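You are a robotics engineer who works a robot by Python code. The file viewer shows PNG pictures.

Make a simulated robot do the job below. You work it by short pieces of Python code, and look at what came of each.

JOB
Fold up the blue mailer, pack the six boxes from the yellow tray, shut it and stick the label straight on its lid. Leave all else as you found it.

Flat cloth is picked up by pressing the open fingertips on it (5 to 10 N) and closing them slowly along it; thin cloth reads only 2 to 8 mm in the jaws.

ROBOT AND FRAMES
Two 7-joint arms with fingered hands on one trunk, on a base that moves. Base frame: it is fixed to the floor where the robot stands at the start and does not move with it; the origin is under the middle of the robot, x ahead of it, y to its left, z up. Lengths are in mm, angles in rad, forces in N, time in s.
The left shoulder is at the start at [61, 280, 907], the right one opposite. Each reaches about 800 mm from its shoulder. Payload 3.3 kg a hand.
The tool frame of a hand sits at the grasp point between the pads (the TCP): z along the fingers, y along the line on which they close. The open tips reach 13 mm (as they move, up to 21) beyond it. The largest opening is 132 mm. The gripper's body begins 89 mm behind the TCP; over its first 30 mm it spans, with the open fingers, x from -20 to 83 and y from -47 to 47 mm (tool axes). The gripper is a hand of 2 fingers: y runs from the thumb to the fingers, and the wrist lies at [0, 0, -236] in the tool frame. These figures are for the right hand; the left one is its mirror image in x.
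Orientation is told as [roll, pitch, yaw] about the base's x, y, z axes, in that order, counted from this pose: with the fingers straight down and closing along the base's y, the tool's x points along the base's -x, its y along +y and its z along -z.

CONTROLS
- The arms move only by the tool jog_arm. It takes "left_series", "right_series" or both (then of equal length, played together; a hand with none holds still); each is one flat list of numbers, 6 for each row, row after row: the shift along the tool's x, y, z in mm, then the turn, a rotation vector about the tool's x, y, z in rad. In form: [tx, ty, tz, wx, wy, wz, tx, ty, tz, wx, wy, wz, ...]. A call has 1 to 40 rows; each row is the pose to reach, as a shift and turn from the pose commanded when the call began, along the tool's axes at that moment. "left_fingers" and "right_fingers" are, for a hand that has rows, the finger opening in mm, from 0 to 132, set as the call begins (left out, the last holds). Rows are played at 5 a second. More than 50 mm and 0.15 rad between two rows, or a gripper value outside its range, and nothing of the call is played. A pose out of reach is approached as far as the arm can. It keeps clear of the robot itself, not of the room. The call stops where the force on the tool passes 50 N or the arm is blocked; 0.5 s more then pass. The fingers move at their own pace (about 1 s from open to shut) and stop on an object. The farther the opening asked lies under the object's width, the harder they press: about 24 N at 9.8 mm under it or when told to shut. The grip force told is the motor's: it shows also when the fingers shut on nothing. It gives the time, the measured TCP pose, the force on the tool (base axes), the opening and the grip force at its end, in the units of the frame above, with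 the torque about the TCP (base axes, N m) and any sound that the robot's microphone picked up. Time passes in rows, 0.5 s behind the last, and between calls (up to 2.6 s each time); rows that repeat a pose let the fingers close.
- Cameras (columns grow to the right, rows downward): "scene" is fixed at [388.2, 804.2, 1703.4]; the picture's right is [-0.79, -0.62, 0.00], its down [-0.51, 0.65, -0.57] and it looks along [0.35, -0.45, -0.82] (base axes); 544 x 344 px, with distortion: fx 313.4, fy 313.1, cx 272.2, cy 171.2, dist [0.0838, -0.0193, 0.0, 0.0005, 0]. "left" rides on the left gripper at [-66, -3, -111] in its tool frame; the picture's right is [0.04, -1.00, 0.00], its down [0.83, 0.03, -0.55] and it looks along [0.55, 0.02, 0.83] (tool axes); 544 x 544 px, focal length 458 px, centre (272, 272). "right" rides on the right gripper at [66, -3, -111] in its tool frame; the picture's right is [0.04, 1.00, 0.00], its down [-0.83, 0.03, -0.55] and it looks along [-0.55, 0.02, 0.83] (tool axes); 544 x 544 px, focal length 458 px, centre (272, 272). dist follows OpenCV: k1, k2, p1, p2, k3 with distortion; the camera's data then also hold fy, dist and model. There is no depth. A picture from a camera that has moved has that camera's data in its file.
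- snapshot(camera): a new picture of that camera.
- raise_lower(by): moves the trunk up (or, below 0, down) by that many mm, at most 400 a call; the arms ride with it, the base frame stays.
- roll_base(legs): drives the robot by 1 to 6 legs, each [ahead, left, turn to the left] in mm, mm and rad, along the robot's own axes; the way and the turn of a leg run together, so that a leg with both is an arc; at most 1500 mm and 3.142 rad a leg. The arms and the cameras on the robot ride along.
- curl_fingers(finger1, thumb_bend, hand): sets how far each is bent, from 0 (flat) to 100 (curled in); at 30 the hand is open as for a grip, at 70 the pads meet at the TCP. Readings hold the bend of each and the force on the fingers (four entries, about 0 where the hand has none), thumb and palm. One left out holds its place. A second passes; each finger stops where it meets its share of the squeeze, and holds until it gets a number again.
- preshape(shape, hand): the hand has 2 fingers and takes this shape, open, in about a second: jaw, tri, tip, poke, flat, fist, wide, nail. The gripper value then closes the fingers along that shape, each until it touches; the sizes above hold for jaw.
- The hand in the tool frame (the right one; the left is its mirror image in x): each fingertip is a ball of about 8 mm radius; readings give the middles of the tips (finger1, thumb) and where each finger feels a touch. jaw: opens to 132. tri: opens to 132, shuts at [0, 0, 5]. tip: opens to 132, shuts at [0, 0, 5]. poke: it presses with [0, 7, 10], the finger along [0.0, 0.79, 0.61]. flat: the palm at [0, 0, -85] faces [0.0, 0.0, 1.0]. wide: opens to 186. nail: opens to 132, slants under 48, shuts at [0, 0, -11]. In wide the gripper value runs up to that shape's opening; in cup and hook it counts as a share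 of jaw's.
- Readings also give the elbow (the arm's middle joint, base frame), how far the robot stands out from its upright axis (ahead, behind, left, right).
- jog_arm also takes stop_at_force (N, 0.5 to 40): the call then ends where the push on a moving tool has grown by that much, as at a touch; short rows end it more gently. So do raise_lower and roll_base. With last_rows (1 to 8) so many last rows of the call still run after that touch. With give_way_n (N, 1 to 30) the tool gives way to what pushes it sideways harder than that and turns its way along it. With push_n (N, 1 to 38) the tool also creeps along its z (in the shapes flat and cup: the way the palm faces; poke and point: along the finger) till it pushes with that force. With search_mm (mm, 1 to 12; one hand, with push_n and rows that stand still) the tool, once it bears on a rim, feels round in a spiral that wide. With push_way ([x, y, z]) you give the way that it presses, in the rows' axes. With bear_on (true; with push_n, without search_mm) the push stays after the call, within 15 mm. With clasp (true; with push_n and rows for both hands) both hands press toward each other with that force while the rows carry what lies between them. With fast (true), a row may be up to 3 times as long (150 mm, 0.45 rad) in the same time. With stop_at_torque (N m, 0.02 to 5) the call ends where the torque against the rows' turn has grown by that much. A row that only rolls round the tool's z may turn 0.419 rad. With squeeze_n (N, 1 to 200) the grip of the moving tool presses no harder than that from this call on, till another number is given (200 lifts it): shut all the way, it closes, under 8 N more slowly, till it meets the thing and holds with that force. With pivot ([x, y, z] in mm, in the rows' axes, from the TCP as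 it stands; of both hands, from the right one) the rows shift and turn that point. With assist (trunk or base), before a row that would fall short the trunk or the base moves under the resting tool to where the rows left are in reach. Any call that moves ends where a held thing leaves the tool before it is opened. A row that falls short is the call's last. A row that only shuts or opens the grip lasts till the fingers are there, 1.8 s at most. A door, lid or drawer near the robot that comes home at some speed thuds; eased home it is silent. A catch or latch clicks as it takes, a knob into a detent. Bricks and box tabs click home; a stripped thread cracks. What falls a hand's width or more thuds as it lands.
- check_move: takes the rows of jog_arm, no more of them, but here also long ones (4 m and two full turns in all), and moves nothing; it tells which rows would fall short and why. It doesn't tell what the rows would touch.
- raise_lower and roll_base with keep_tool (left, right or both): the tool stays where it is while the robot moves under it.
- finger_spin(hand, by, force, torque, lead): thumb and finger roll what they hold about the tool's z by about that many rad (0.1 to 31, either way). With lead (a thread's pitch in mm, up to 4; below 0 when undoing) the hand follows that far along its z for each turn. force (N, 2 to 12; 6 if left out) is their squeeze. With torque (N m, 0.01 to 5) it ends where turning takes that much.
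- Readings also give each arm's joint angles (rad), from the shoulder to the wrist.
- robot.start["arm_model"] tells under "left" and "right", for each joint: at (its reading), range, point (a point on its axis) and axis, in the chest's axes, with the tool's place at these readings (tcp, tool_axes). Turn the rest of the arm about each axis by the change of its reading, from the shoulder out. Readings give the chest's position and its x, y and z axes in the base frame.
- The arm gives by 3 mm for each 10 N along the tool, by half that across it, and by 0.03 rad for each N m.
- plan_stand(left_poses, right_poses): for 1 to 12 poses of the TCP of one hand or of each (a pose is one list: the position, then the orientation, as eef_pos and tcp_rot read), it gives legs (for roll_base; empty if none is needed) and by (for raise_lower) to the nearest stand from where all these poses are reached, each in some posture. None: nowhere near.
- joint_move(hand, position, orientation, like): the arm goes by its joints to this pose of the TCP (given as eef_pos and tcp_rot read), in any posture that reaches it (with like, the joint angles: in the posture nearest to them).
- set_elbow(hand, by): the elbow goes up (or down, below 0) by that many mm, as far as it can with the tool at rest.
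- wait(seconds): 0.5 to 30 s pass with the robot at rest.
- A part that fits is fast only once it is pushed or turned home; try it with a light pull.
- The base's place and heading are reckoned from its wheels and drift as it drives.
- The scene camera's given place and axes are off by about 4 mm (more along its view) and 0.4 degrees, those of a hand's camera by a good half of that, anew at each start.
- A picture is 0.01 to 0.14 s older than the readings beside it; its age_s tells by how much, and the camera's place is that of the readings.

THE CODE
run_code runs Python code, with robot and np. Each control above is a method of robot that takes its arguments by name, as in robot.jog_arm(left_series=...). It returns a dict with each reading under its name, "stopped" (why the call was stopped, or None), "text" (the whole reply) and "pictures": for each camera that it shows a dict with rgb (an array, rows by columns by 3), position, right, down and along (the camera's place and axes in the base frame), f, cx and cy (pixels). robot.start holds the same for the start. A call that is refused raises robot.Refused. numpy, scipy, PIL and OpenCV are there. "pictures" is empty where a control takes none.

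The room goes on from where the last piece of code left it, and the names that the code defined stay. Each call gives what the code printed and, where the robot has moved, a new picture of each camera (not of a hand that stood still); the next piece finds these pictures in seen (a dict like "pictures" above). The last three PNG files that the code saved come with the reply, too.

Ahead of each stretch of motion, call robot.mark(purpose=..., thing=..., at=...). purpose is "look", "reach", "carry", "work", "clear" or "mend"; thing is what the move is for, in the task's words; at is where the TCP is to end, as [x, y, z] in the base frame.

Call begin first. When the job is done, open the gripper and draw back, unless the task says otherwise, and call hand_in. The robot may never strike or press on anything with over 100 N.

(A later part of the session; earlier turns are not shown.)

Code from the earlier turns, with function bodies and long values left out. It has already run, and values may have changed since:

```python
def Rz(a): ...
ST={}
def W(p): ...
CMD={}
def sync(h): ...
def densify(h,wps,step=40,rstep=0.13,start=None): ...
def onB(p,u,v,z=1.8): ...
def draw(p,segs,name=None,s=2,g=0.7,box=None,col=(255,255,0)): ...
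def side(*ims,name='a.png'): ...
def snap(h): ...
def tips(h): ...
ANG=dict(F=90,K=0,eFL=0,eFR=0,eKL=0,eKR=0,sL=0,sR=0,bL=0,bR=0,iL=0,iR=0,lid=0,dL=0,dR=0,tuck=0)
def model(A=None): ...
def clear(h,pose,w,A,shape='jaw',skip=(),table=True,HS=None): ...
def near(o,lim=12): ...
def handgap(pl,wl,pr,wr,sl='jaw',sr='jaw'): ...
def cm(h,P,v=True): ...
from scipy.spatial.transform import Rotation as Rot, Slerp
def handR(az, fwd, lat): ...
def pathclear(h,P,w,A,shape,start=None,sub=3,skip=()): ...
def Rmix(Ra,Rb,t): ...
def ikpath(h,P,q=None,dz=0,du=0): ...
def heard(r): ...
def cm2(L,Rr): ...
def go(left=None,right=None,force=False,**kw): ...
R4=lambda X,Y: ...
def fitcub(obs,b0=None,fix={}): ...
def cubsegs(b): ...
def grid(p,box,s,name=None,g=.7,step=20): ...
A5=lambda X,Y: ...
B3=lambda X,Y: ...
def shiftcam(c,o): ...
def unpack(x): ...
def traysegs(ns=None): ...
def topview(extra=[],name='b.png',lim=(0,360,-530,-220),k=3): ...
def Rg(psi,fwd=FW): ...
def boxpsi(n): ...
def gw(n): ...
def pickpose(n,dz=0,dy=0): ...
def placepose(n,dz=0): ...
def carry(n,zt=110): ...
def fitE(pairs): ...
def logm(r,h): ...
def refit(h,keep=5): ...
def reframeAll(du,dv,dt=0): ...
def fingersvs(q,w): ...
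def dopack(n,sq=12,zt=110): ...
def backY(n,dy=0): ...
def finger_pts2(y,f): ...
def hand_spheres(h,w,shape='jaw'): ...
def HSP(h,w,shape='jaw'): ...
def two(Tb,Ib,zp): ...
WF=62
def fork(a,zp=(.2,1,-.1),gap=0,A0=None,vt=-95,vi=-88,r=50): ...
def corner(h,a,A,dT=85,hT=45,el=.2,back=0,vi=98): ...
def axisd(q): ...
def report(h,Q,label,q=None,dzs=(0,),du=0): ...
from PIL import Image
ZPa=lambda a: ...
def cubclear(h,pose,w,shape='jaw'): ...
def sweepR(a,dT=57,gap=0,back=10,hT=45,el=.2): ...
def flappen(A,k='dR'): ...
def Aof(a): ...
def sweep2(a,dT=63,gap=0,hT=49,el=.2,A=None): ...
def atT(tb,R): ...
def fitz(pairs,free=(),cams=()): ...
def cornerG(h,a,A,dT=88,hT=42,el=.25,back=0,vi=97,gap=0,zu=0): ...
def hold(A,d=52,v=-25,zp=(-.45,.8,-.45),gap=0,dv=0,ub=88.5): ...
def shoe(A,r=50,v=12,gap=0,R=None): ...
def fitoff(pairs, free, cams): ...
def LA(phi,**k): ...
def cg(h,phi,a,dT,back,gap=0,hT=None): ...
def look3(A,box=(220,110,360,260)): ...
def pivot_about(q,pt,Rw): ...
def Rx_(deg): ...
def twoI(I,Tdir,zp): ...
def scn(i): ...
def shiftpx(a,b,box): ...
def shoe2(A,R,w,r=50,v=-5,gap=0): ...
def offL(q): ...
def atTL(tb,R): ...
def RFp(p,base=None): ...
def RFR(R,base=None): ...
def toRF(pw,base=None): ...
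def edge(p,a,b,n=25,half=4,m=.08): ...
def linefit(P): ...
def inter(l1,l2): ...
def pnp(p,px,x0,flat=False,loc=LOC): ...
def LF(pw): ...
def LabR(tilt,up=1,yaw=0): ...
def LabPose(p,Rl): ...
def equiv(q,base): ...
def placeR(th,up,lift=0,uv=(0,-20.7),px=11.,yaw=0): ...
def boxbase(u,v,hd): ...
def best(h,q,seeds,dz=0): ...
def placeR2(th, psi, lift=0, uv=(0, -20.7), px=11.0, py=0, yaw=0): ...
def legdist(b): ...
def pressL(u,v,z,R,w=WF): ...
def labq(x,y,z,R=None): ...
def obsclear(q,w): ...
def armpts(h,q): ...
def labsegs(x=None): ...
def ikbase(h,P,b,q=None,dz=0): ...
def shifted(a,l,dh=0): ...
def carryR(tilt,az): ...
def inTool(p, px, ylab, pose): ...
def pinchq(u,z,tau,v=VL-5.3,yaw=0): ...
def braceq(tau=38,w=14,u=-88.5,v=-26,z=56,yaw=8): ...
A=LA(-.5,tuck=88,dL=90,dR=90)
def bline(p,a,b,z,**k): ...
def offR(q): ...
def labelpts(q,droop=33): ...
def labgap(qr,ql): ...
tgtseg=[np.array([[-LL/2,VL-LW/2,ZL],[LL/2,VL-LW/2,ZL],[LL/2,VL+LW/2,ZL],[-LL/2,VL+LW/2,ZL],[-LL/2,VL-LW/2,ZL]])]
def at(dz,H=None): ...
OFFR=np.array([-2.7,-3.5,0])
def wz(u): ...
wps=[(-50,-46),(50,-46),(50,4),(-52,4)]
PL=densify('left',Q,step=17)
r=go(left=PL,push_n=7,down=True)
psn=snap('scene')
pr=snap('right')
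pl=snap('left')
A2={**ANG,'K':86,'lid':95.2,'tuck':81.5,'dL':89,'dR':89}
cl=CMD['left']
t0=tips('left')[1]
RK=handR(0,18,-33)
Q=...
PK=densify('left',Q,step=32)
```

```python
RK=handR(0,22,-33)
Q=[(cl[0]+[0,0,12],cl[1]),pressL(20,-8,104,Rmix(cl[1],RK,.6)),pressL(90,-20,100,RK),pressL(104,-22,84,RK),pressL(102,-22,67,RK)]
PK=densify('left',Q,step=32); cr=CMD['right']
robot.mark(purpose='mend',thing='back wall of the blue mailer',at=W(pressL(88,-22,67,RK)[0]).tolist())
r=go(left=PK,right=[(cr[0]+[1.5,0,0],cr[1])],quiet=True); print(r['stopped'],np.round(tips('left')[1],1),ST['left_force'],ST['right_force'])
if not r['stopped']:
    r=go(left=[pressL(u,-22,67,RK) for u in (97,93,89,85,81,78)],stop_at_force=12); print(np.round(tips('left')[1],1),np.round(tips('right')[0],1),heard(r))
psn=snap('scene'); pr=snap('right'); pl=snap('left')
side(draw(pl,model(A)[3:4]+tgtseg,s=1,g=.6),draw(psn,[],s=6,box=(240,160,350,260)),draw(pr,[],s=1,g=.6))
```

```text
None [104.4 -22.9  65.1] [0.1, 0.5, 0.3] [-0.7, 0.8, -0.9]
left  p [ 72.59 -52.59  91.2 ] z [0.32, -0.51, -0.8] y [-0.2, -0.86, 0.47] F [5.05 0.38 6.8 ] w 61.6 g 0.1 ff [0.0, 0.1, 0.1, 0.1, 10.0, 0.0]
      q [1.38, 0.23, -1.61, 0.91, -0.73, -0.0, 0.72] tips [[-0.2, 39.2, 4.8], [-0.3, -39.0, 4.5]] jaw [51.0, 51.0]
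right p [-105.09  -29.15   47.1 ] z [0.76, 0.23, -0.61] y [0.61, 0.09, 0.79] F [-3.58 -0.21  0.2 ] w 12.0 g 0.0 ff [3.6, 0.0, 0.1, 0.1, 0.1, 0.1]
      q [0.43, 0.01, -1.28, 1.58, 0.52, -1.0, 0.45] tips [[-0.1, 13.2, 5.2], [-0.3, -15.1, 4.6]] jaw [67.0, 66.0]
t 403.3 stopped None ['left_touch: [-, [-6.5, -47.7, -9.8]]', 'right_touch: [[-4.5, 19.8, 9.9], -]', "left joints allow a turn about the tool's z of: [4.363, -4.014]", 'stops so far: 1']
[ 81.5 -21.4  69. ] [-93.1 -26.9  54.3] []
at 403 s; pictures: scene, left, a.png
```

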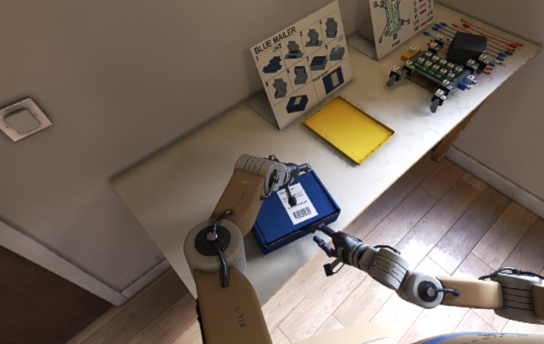

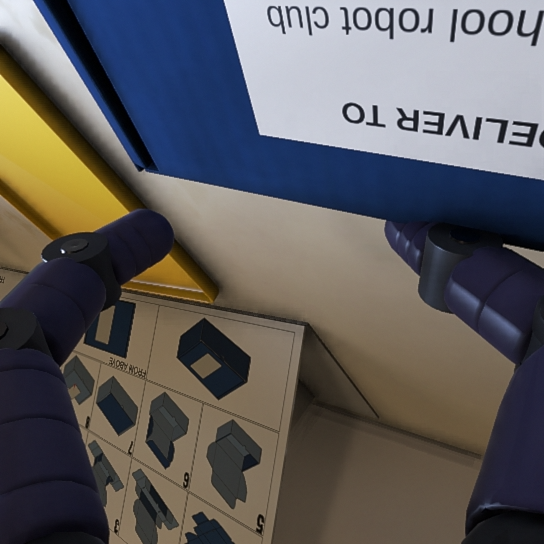

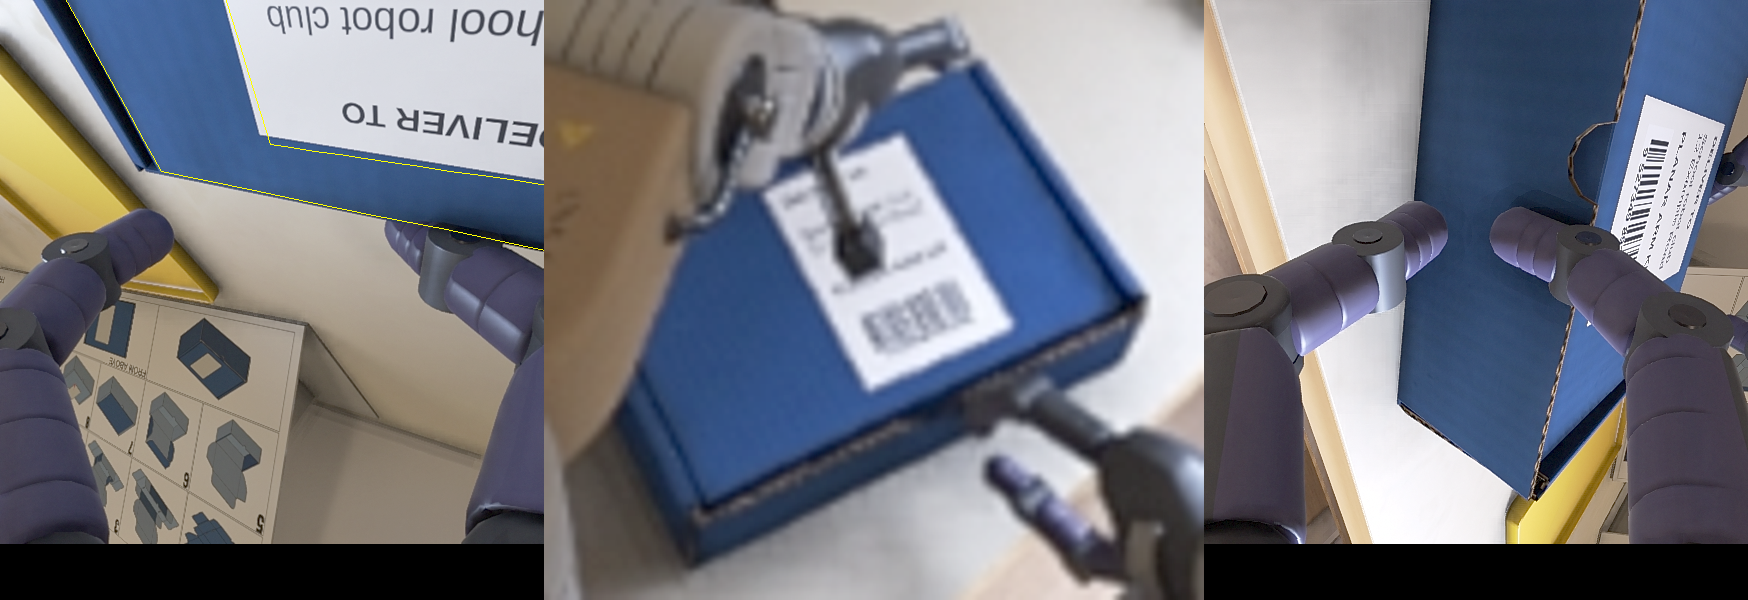

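```python
print('back edge',bline(pl,(152,171),(385,220),73.5,half=3),'wall corner',np.round(onB(pl,137,168,z=75),1))
cl,cr=CMD['left'],CMD['right']
PL1=[(cl[0]+[7,0,2],cl[1]),(cl[0]+[16,0,14],cl[1]),(cl[0]+[16,8,42],cl[1])]
PR1=[(cr[0]+[-7,0,1],cr[1]),(cr[0]+[-20,-6,10],cr[1]),(cr[0]+[-30,-25,30],cr[1])]
LE=(np.array([-85,125,205.]),handR(0,0,-28)); RE=(np.array([-70,-255,175.]),Rz(np.radians(10))@Rot.from_rotvec([0,np.radians(60),0]).as_matrix()@LabR(0,1,0))
PL2=densify('left',[(np.array([30,20,185.]),Rmix(cl[1],LE[1],.45)),LE],step=40,start=PL1[-1])
PR2=densify('right',[(np.array([-135,-130,125.]),Rmix(cr[1],RE[1],.4)),RE],step=40,start=PR1[-1])
print(ikpath('left',PL1+PL2)[:2],ikpath('right',PR1+PR2)[:2],pathclear('left',PL2,WF,A,'jaw',start=PL1[-1]),pathclear('right',[(q[0]-OFFR,q[1]) for q in PR2],70,A,'jaw',start=(PR1[-1][0]-OFFR,PR1[-1][1])),len(PL2),len(PR2))
ok=cm2(PL1+PL2,PR1+PR2)
if ok:
    robot.mark(purpose='clear',thing='labelled blue mailer',at=W(LE[0]).tolist())
    r=go(left=PL1,right=PR1,quiet=True); print(r['stopped'])
    if not r['stopped']: r=go(left=PL2,right=PR2,lf=90,rf=70)
    psn=snap('scene'); pr=snap('right'); pl=snap('left')
    side(draw(pl,[],s=2,g=.6),draw(psn,[],s=6,box=(235,160,350,265)))
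```

```text
back edge ([77.3, -65.9], 0.27, 0.03) wall corner [  75. -119.   75.]
(0.3, 0.0) (0.15, 0.0) (33.3, ('lid', 'ttip', 0)) (36.4, ('F', 'ftip', 0)) 7 7
check both: every row is in reach
left fingertips at the last pose, as now bent (base frame): [[586.0, 536.0, 1038.0], [617.0, 598.0, 1001.0]]
right fingertips at the last pose, as now bent (base frame): [[459.0, 218.0, 999.0], [435.0, 225.0, 985.0]]
None
left  p [-83.69 128.11 202.4 ] z [-0.0, -0.48, -0.88] y [0.0, -0.88, 0.48] F [ 0.09 -0.4   0.1 ] w 87.7 g 0.1 ff [0.1, 0.0, 0.0, 0.0, 0.1, 0.1]
      q [1.63, 0.92, -1.47, 1.8, -1.25, 0.28, 1.16] tips [[-0.1, 53.0, 5.4], [-0.2, -52.9, 4.9]] jaw [43.0, 44.0]
right p [ -68.42 -254.95  176.1 ] z [0.49, 0.09, -0.87] y [0.85, 0.15, 0.5] F [ 0.27  1.7  -0.5 ] w 69.8 g 0.1 ff [0.0, 0.0, 0.0, 0.0, 0.0, 0.0]
      q [0.58, -0.09, -0.34, 1.83, 0.38, -1.88, -0.35] tips [[0.0, 42.4, 5.9], [0.6, -43.2, 4.8]] jaw [49.0, 49.0]
t 407.3 stopped None ["left joints allow a turn about the tool's z of: [4.189, -1.92]", "right joints allow a turn about the tool's z of: [3.665, -1.047]", 'stops so far: 1']
at 407 s; pictures: scene, right, left, a.png
```

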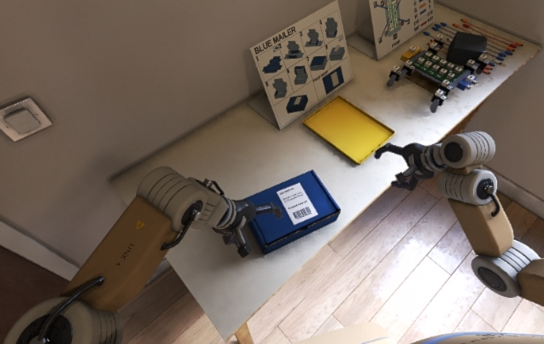

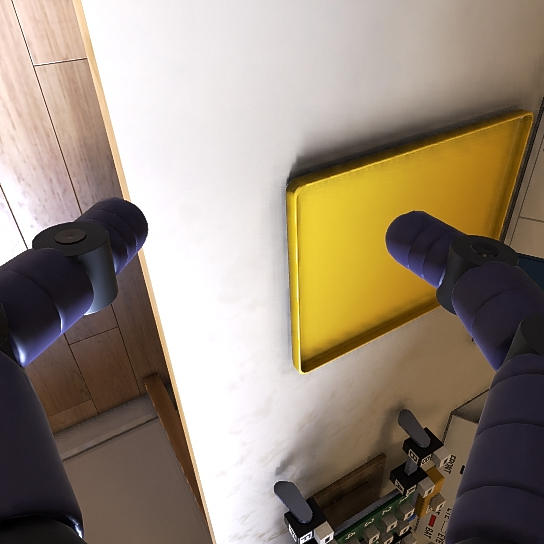

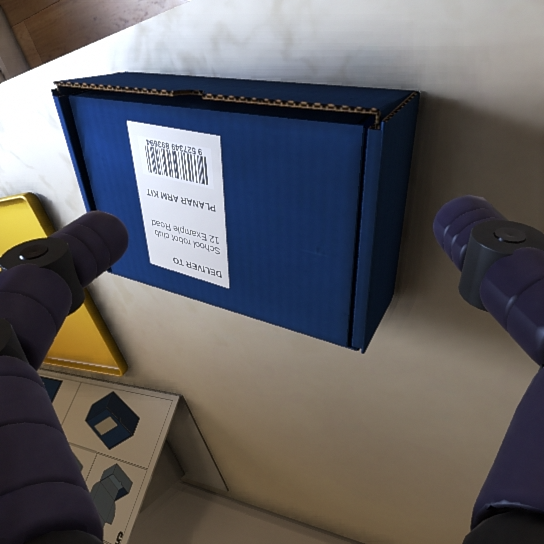

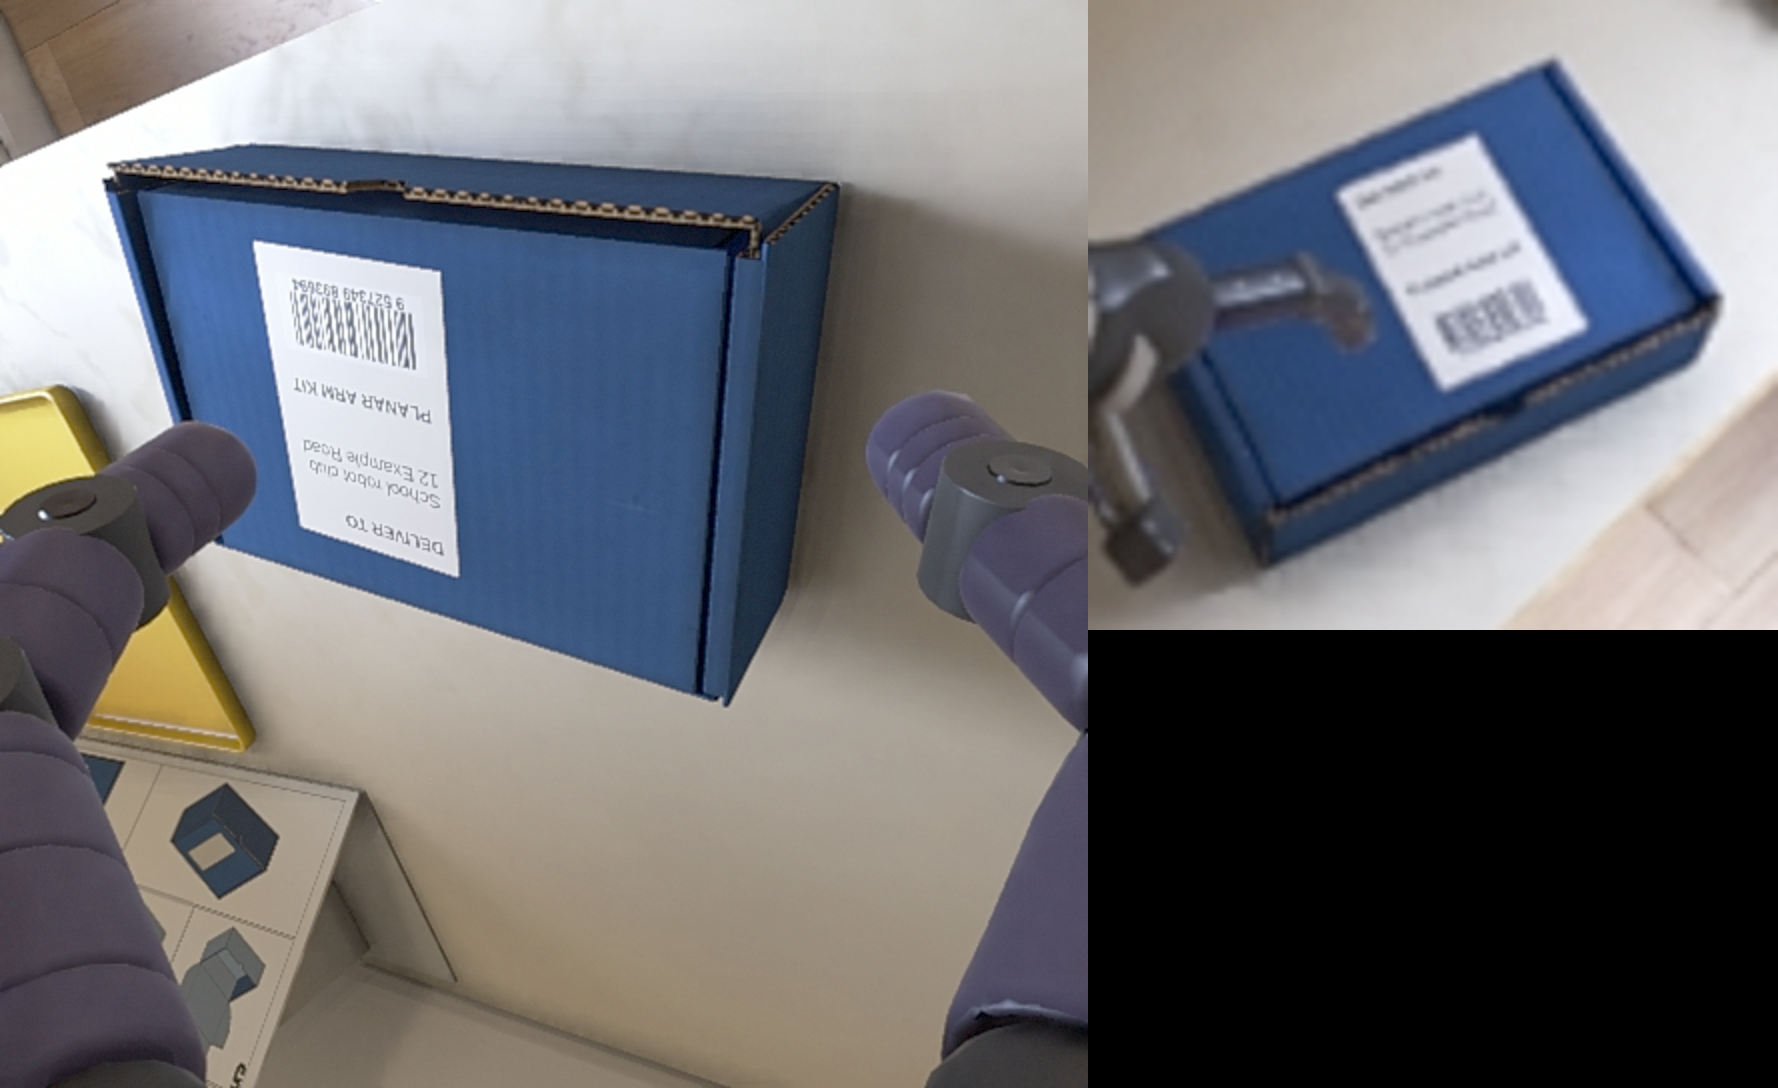

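```python
Z=72.
print('label right',bline(pl,(127,121),(150,263),Z,half=3),'left',bline(pl,(220,135),(229,288),Z,half=3))
print('label near',bline(pl,(127,121),(220,135),Z,half=3),'far',bline(pl,(150,263),(229,288),Z,half=3))
print('lid back',bline(pl,(120,276),(345,346),Z,half=3),'lid front',bline(pl,(75,97),(360,125),Z,half=2),'lid left',bline(pl,(364,130),(348,342),Z,half=2),'lid right',bline(pl,(69,98),(95,205),Z,half=2))
a=Image.fromarray(robot.start['pictures']['scene']['rgb']).crop((240,0,544,170)).resize((1216,680),Image.BICUBIC)
b=Image.fromarray(psn['rgb']).crop((240,0,544,170)).resize((1216,680),Image.BICUBIC)
o=Image.new('RGB',(1216,1360)); o.paste(a,(0,0)); o.paste(b,(0,680)); o.save('a.png')
s0_,s1_=robot.start['pictures']['scene']['rgb'],psn['rgb']
for nm,bx in(('walker',(395,50,440,90)),('dispenser',(446,44,470,62)),('plugs near',(496,38,524,60)),('plugs far',(420,15,470,32)),('tray corner',(350,150,375,168)),('card',(255,20,335,90)),('card 2',(372,6,430,55))): print(nm,shiftpx(s0_,s1_,bx))
```

```text
label right ([-9.3, -58.1], -3.16, 0.09) left ([-8.4, 18.6], -2.65, 0.11)
label near ([-62.8, -14.9], -1.54, 0.07) far ([53.8, -21.7], -1.49, 0.08)
lid back ([76.8, 13.3], 0.21, 0.07) lid front ([-76.8, 17.3], 0.29, 0.05) lid left ([-8.7, 110.9], 0.01, 0.19) lid right ([-34.4, -108.0], -1.88, 0.1)
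walker ([0.0, 0.0], 0.989)
dispenser ([0.125, 0.0], 0.605)
plugs near ([0.0, 0.0], 0.996)
plugs far ([0.0, 0.0], 0.997)
tray corner ([-0.375, 0.0], 0.926)
card ([0.0, 0.0], 0.999)
card 2 ([0.0, 0.0], 0.998)
at 407 s; pictures: a.png
```

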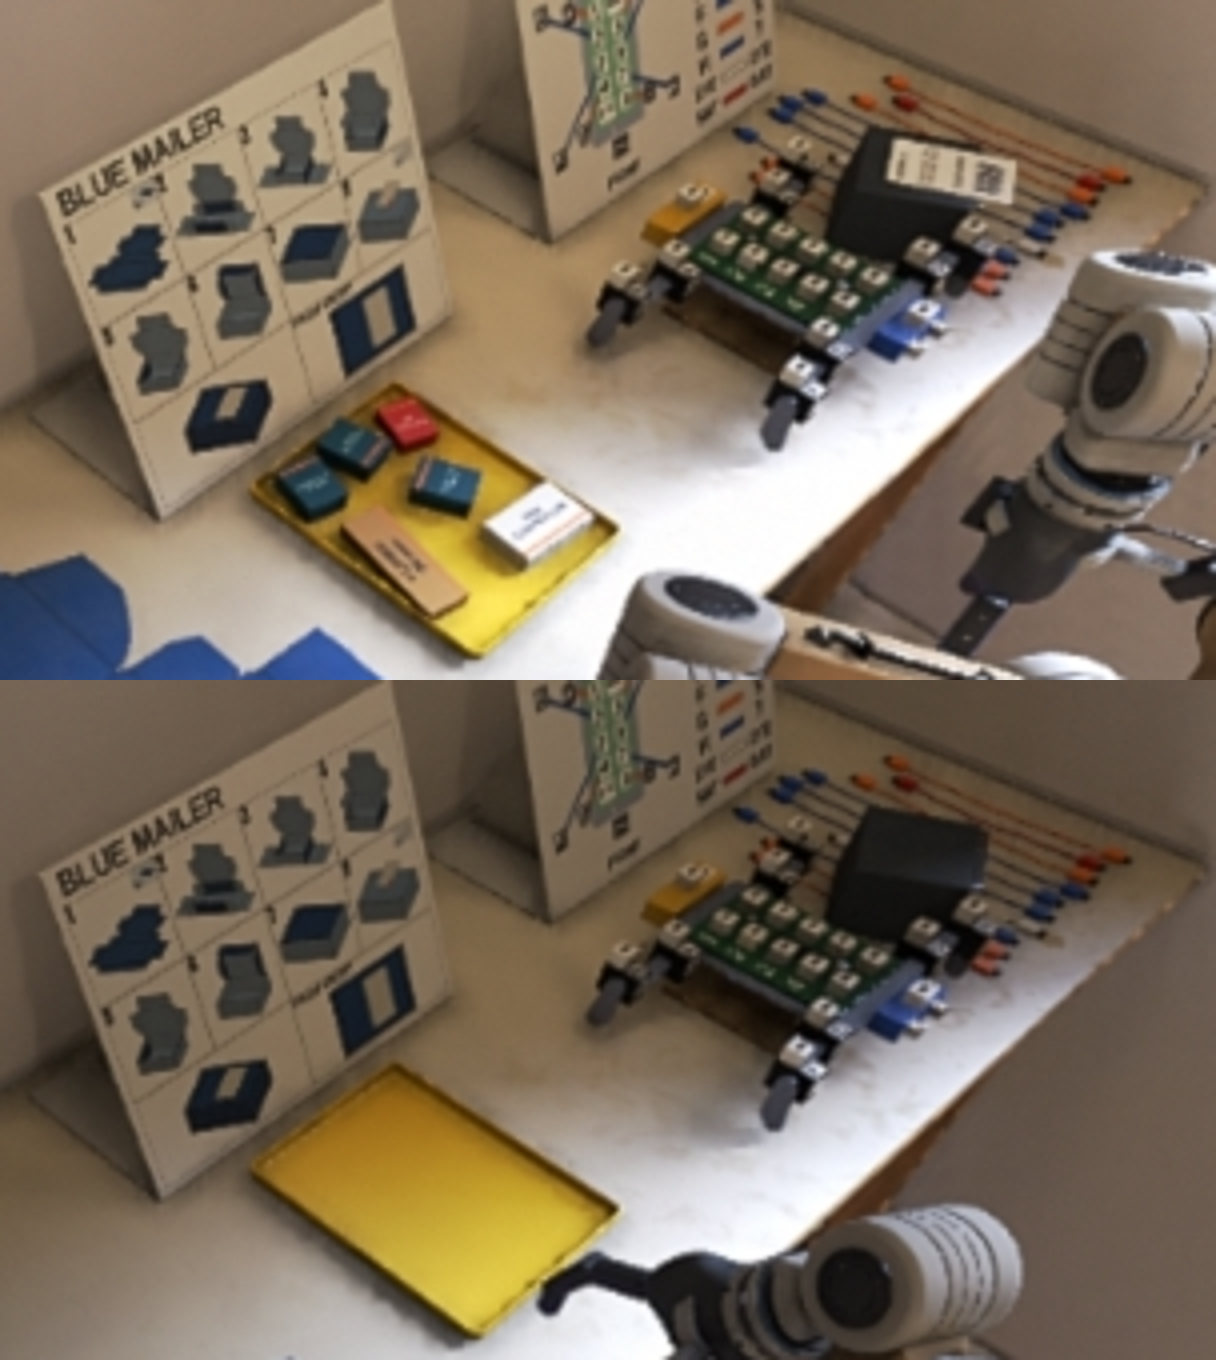

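Request:
hand_in()

```text
Handed in.
```

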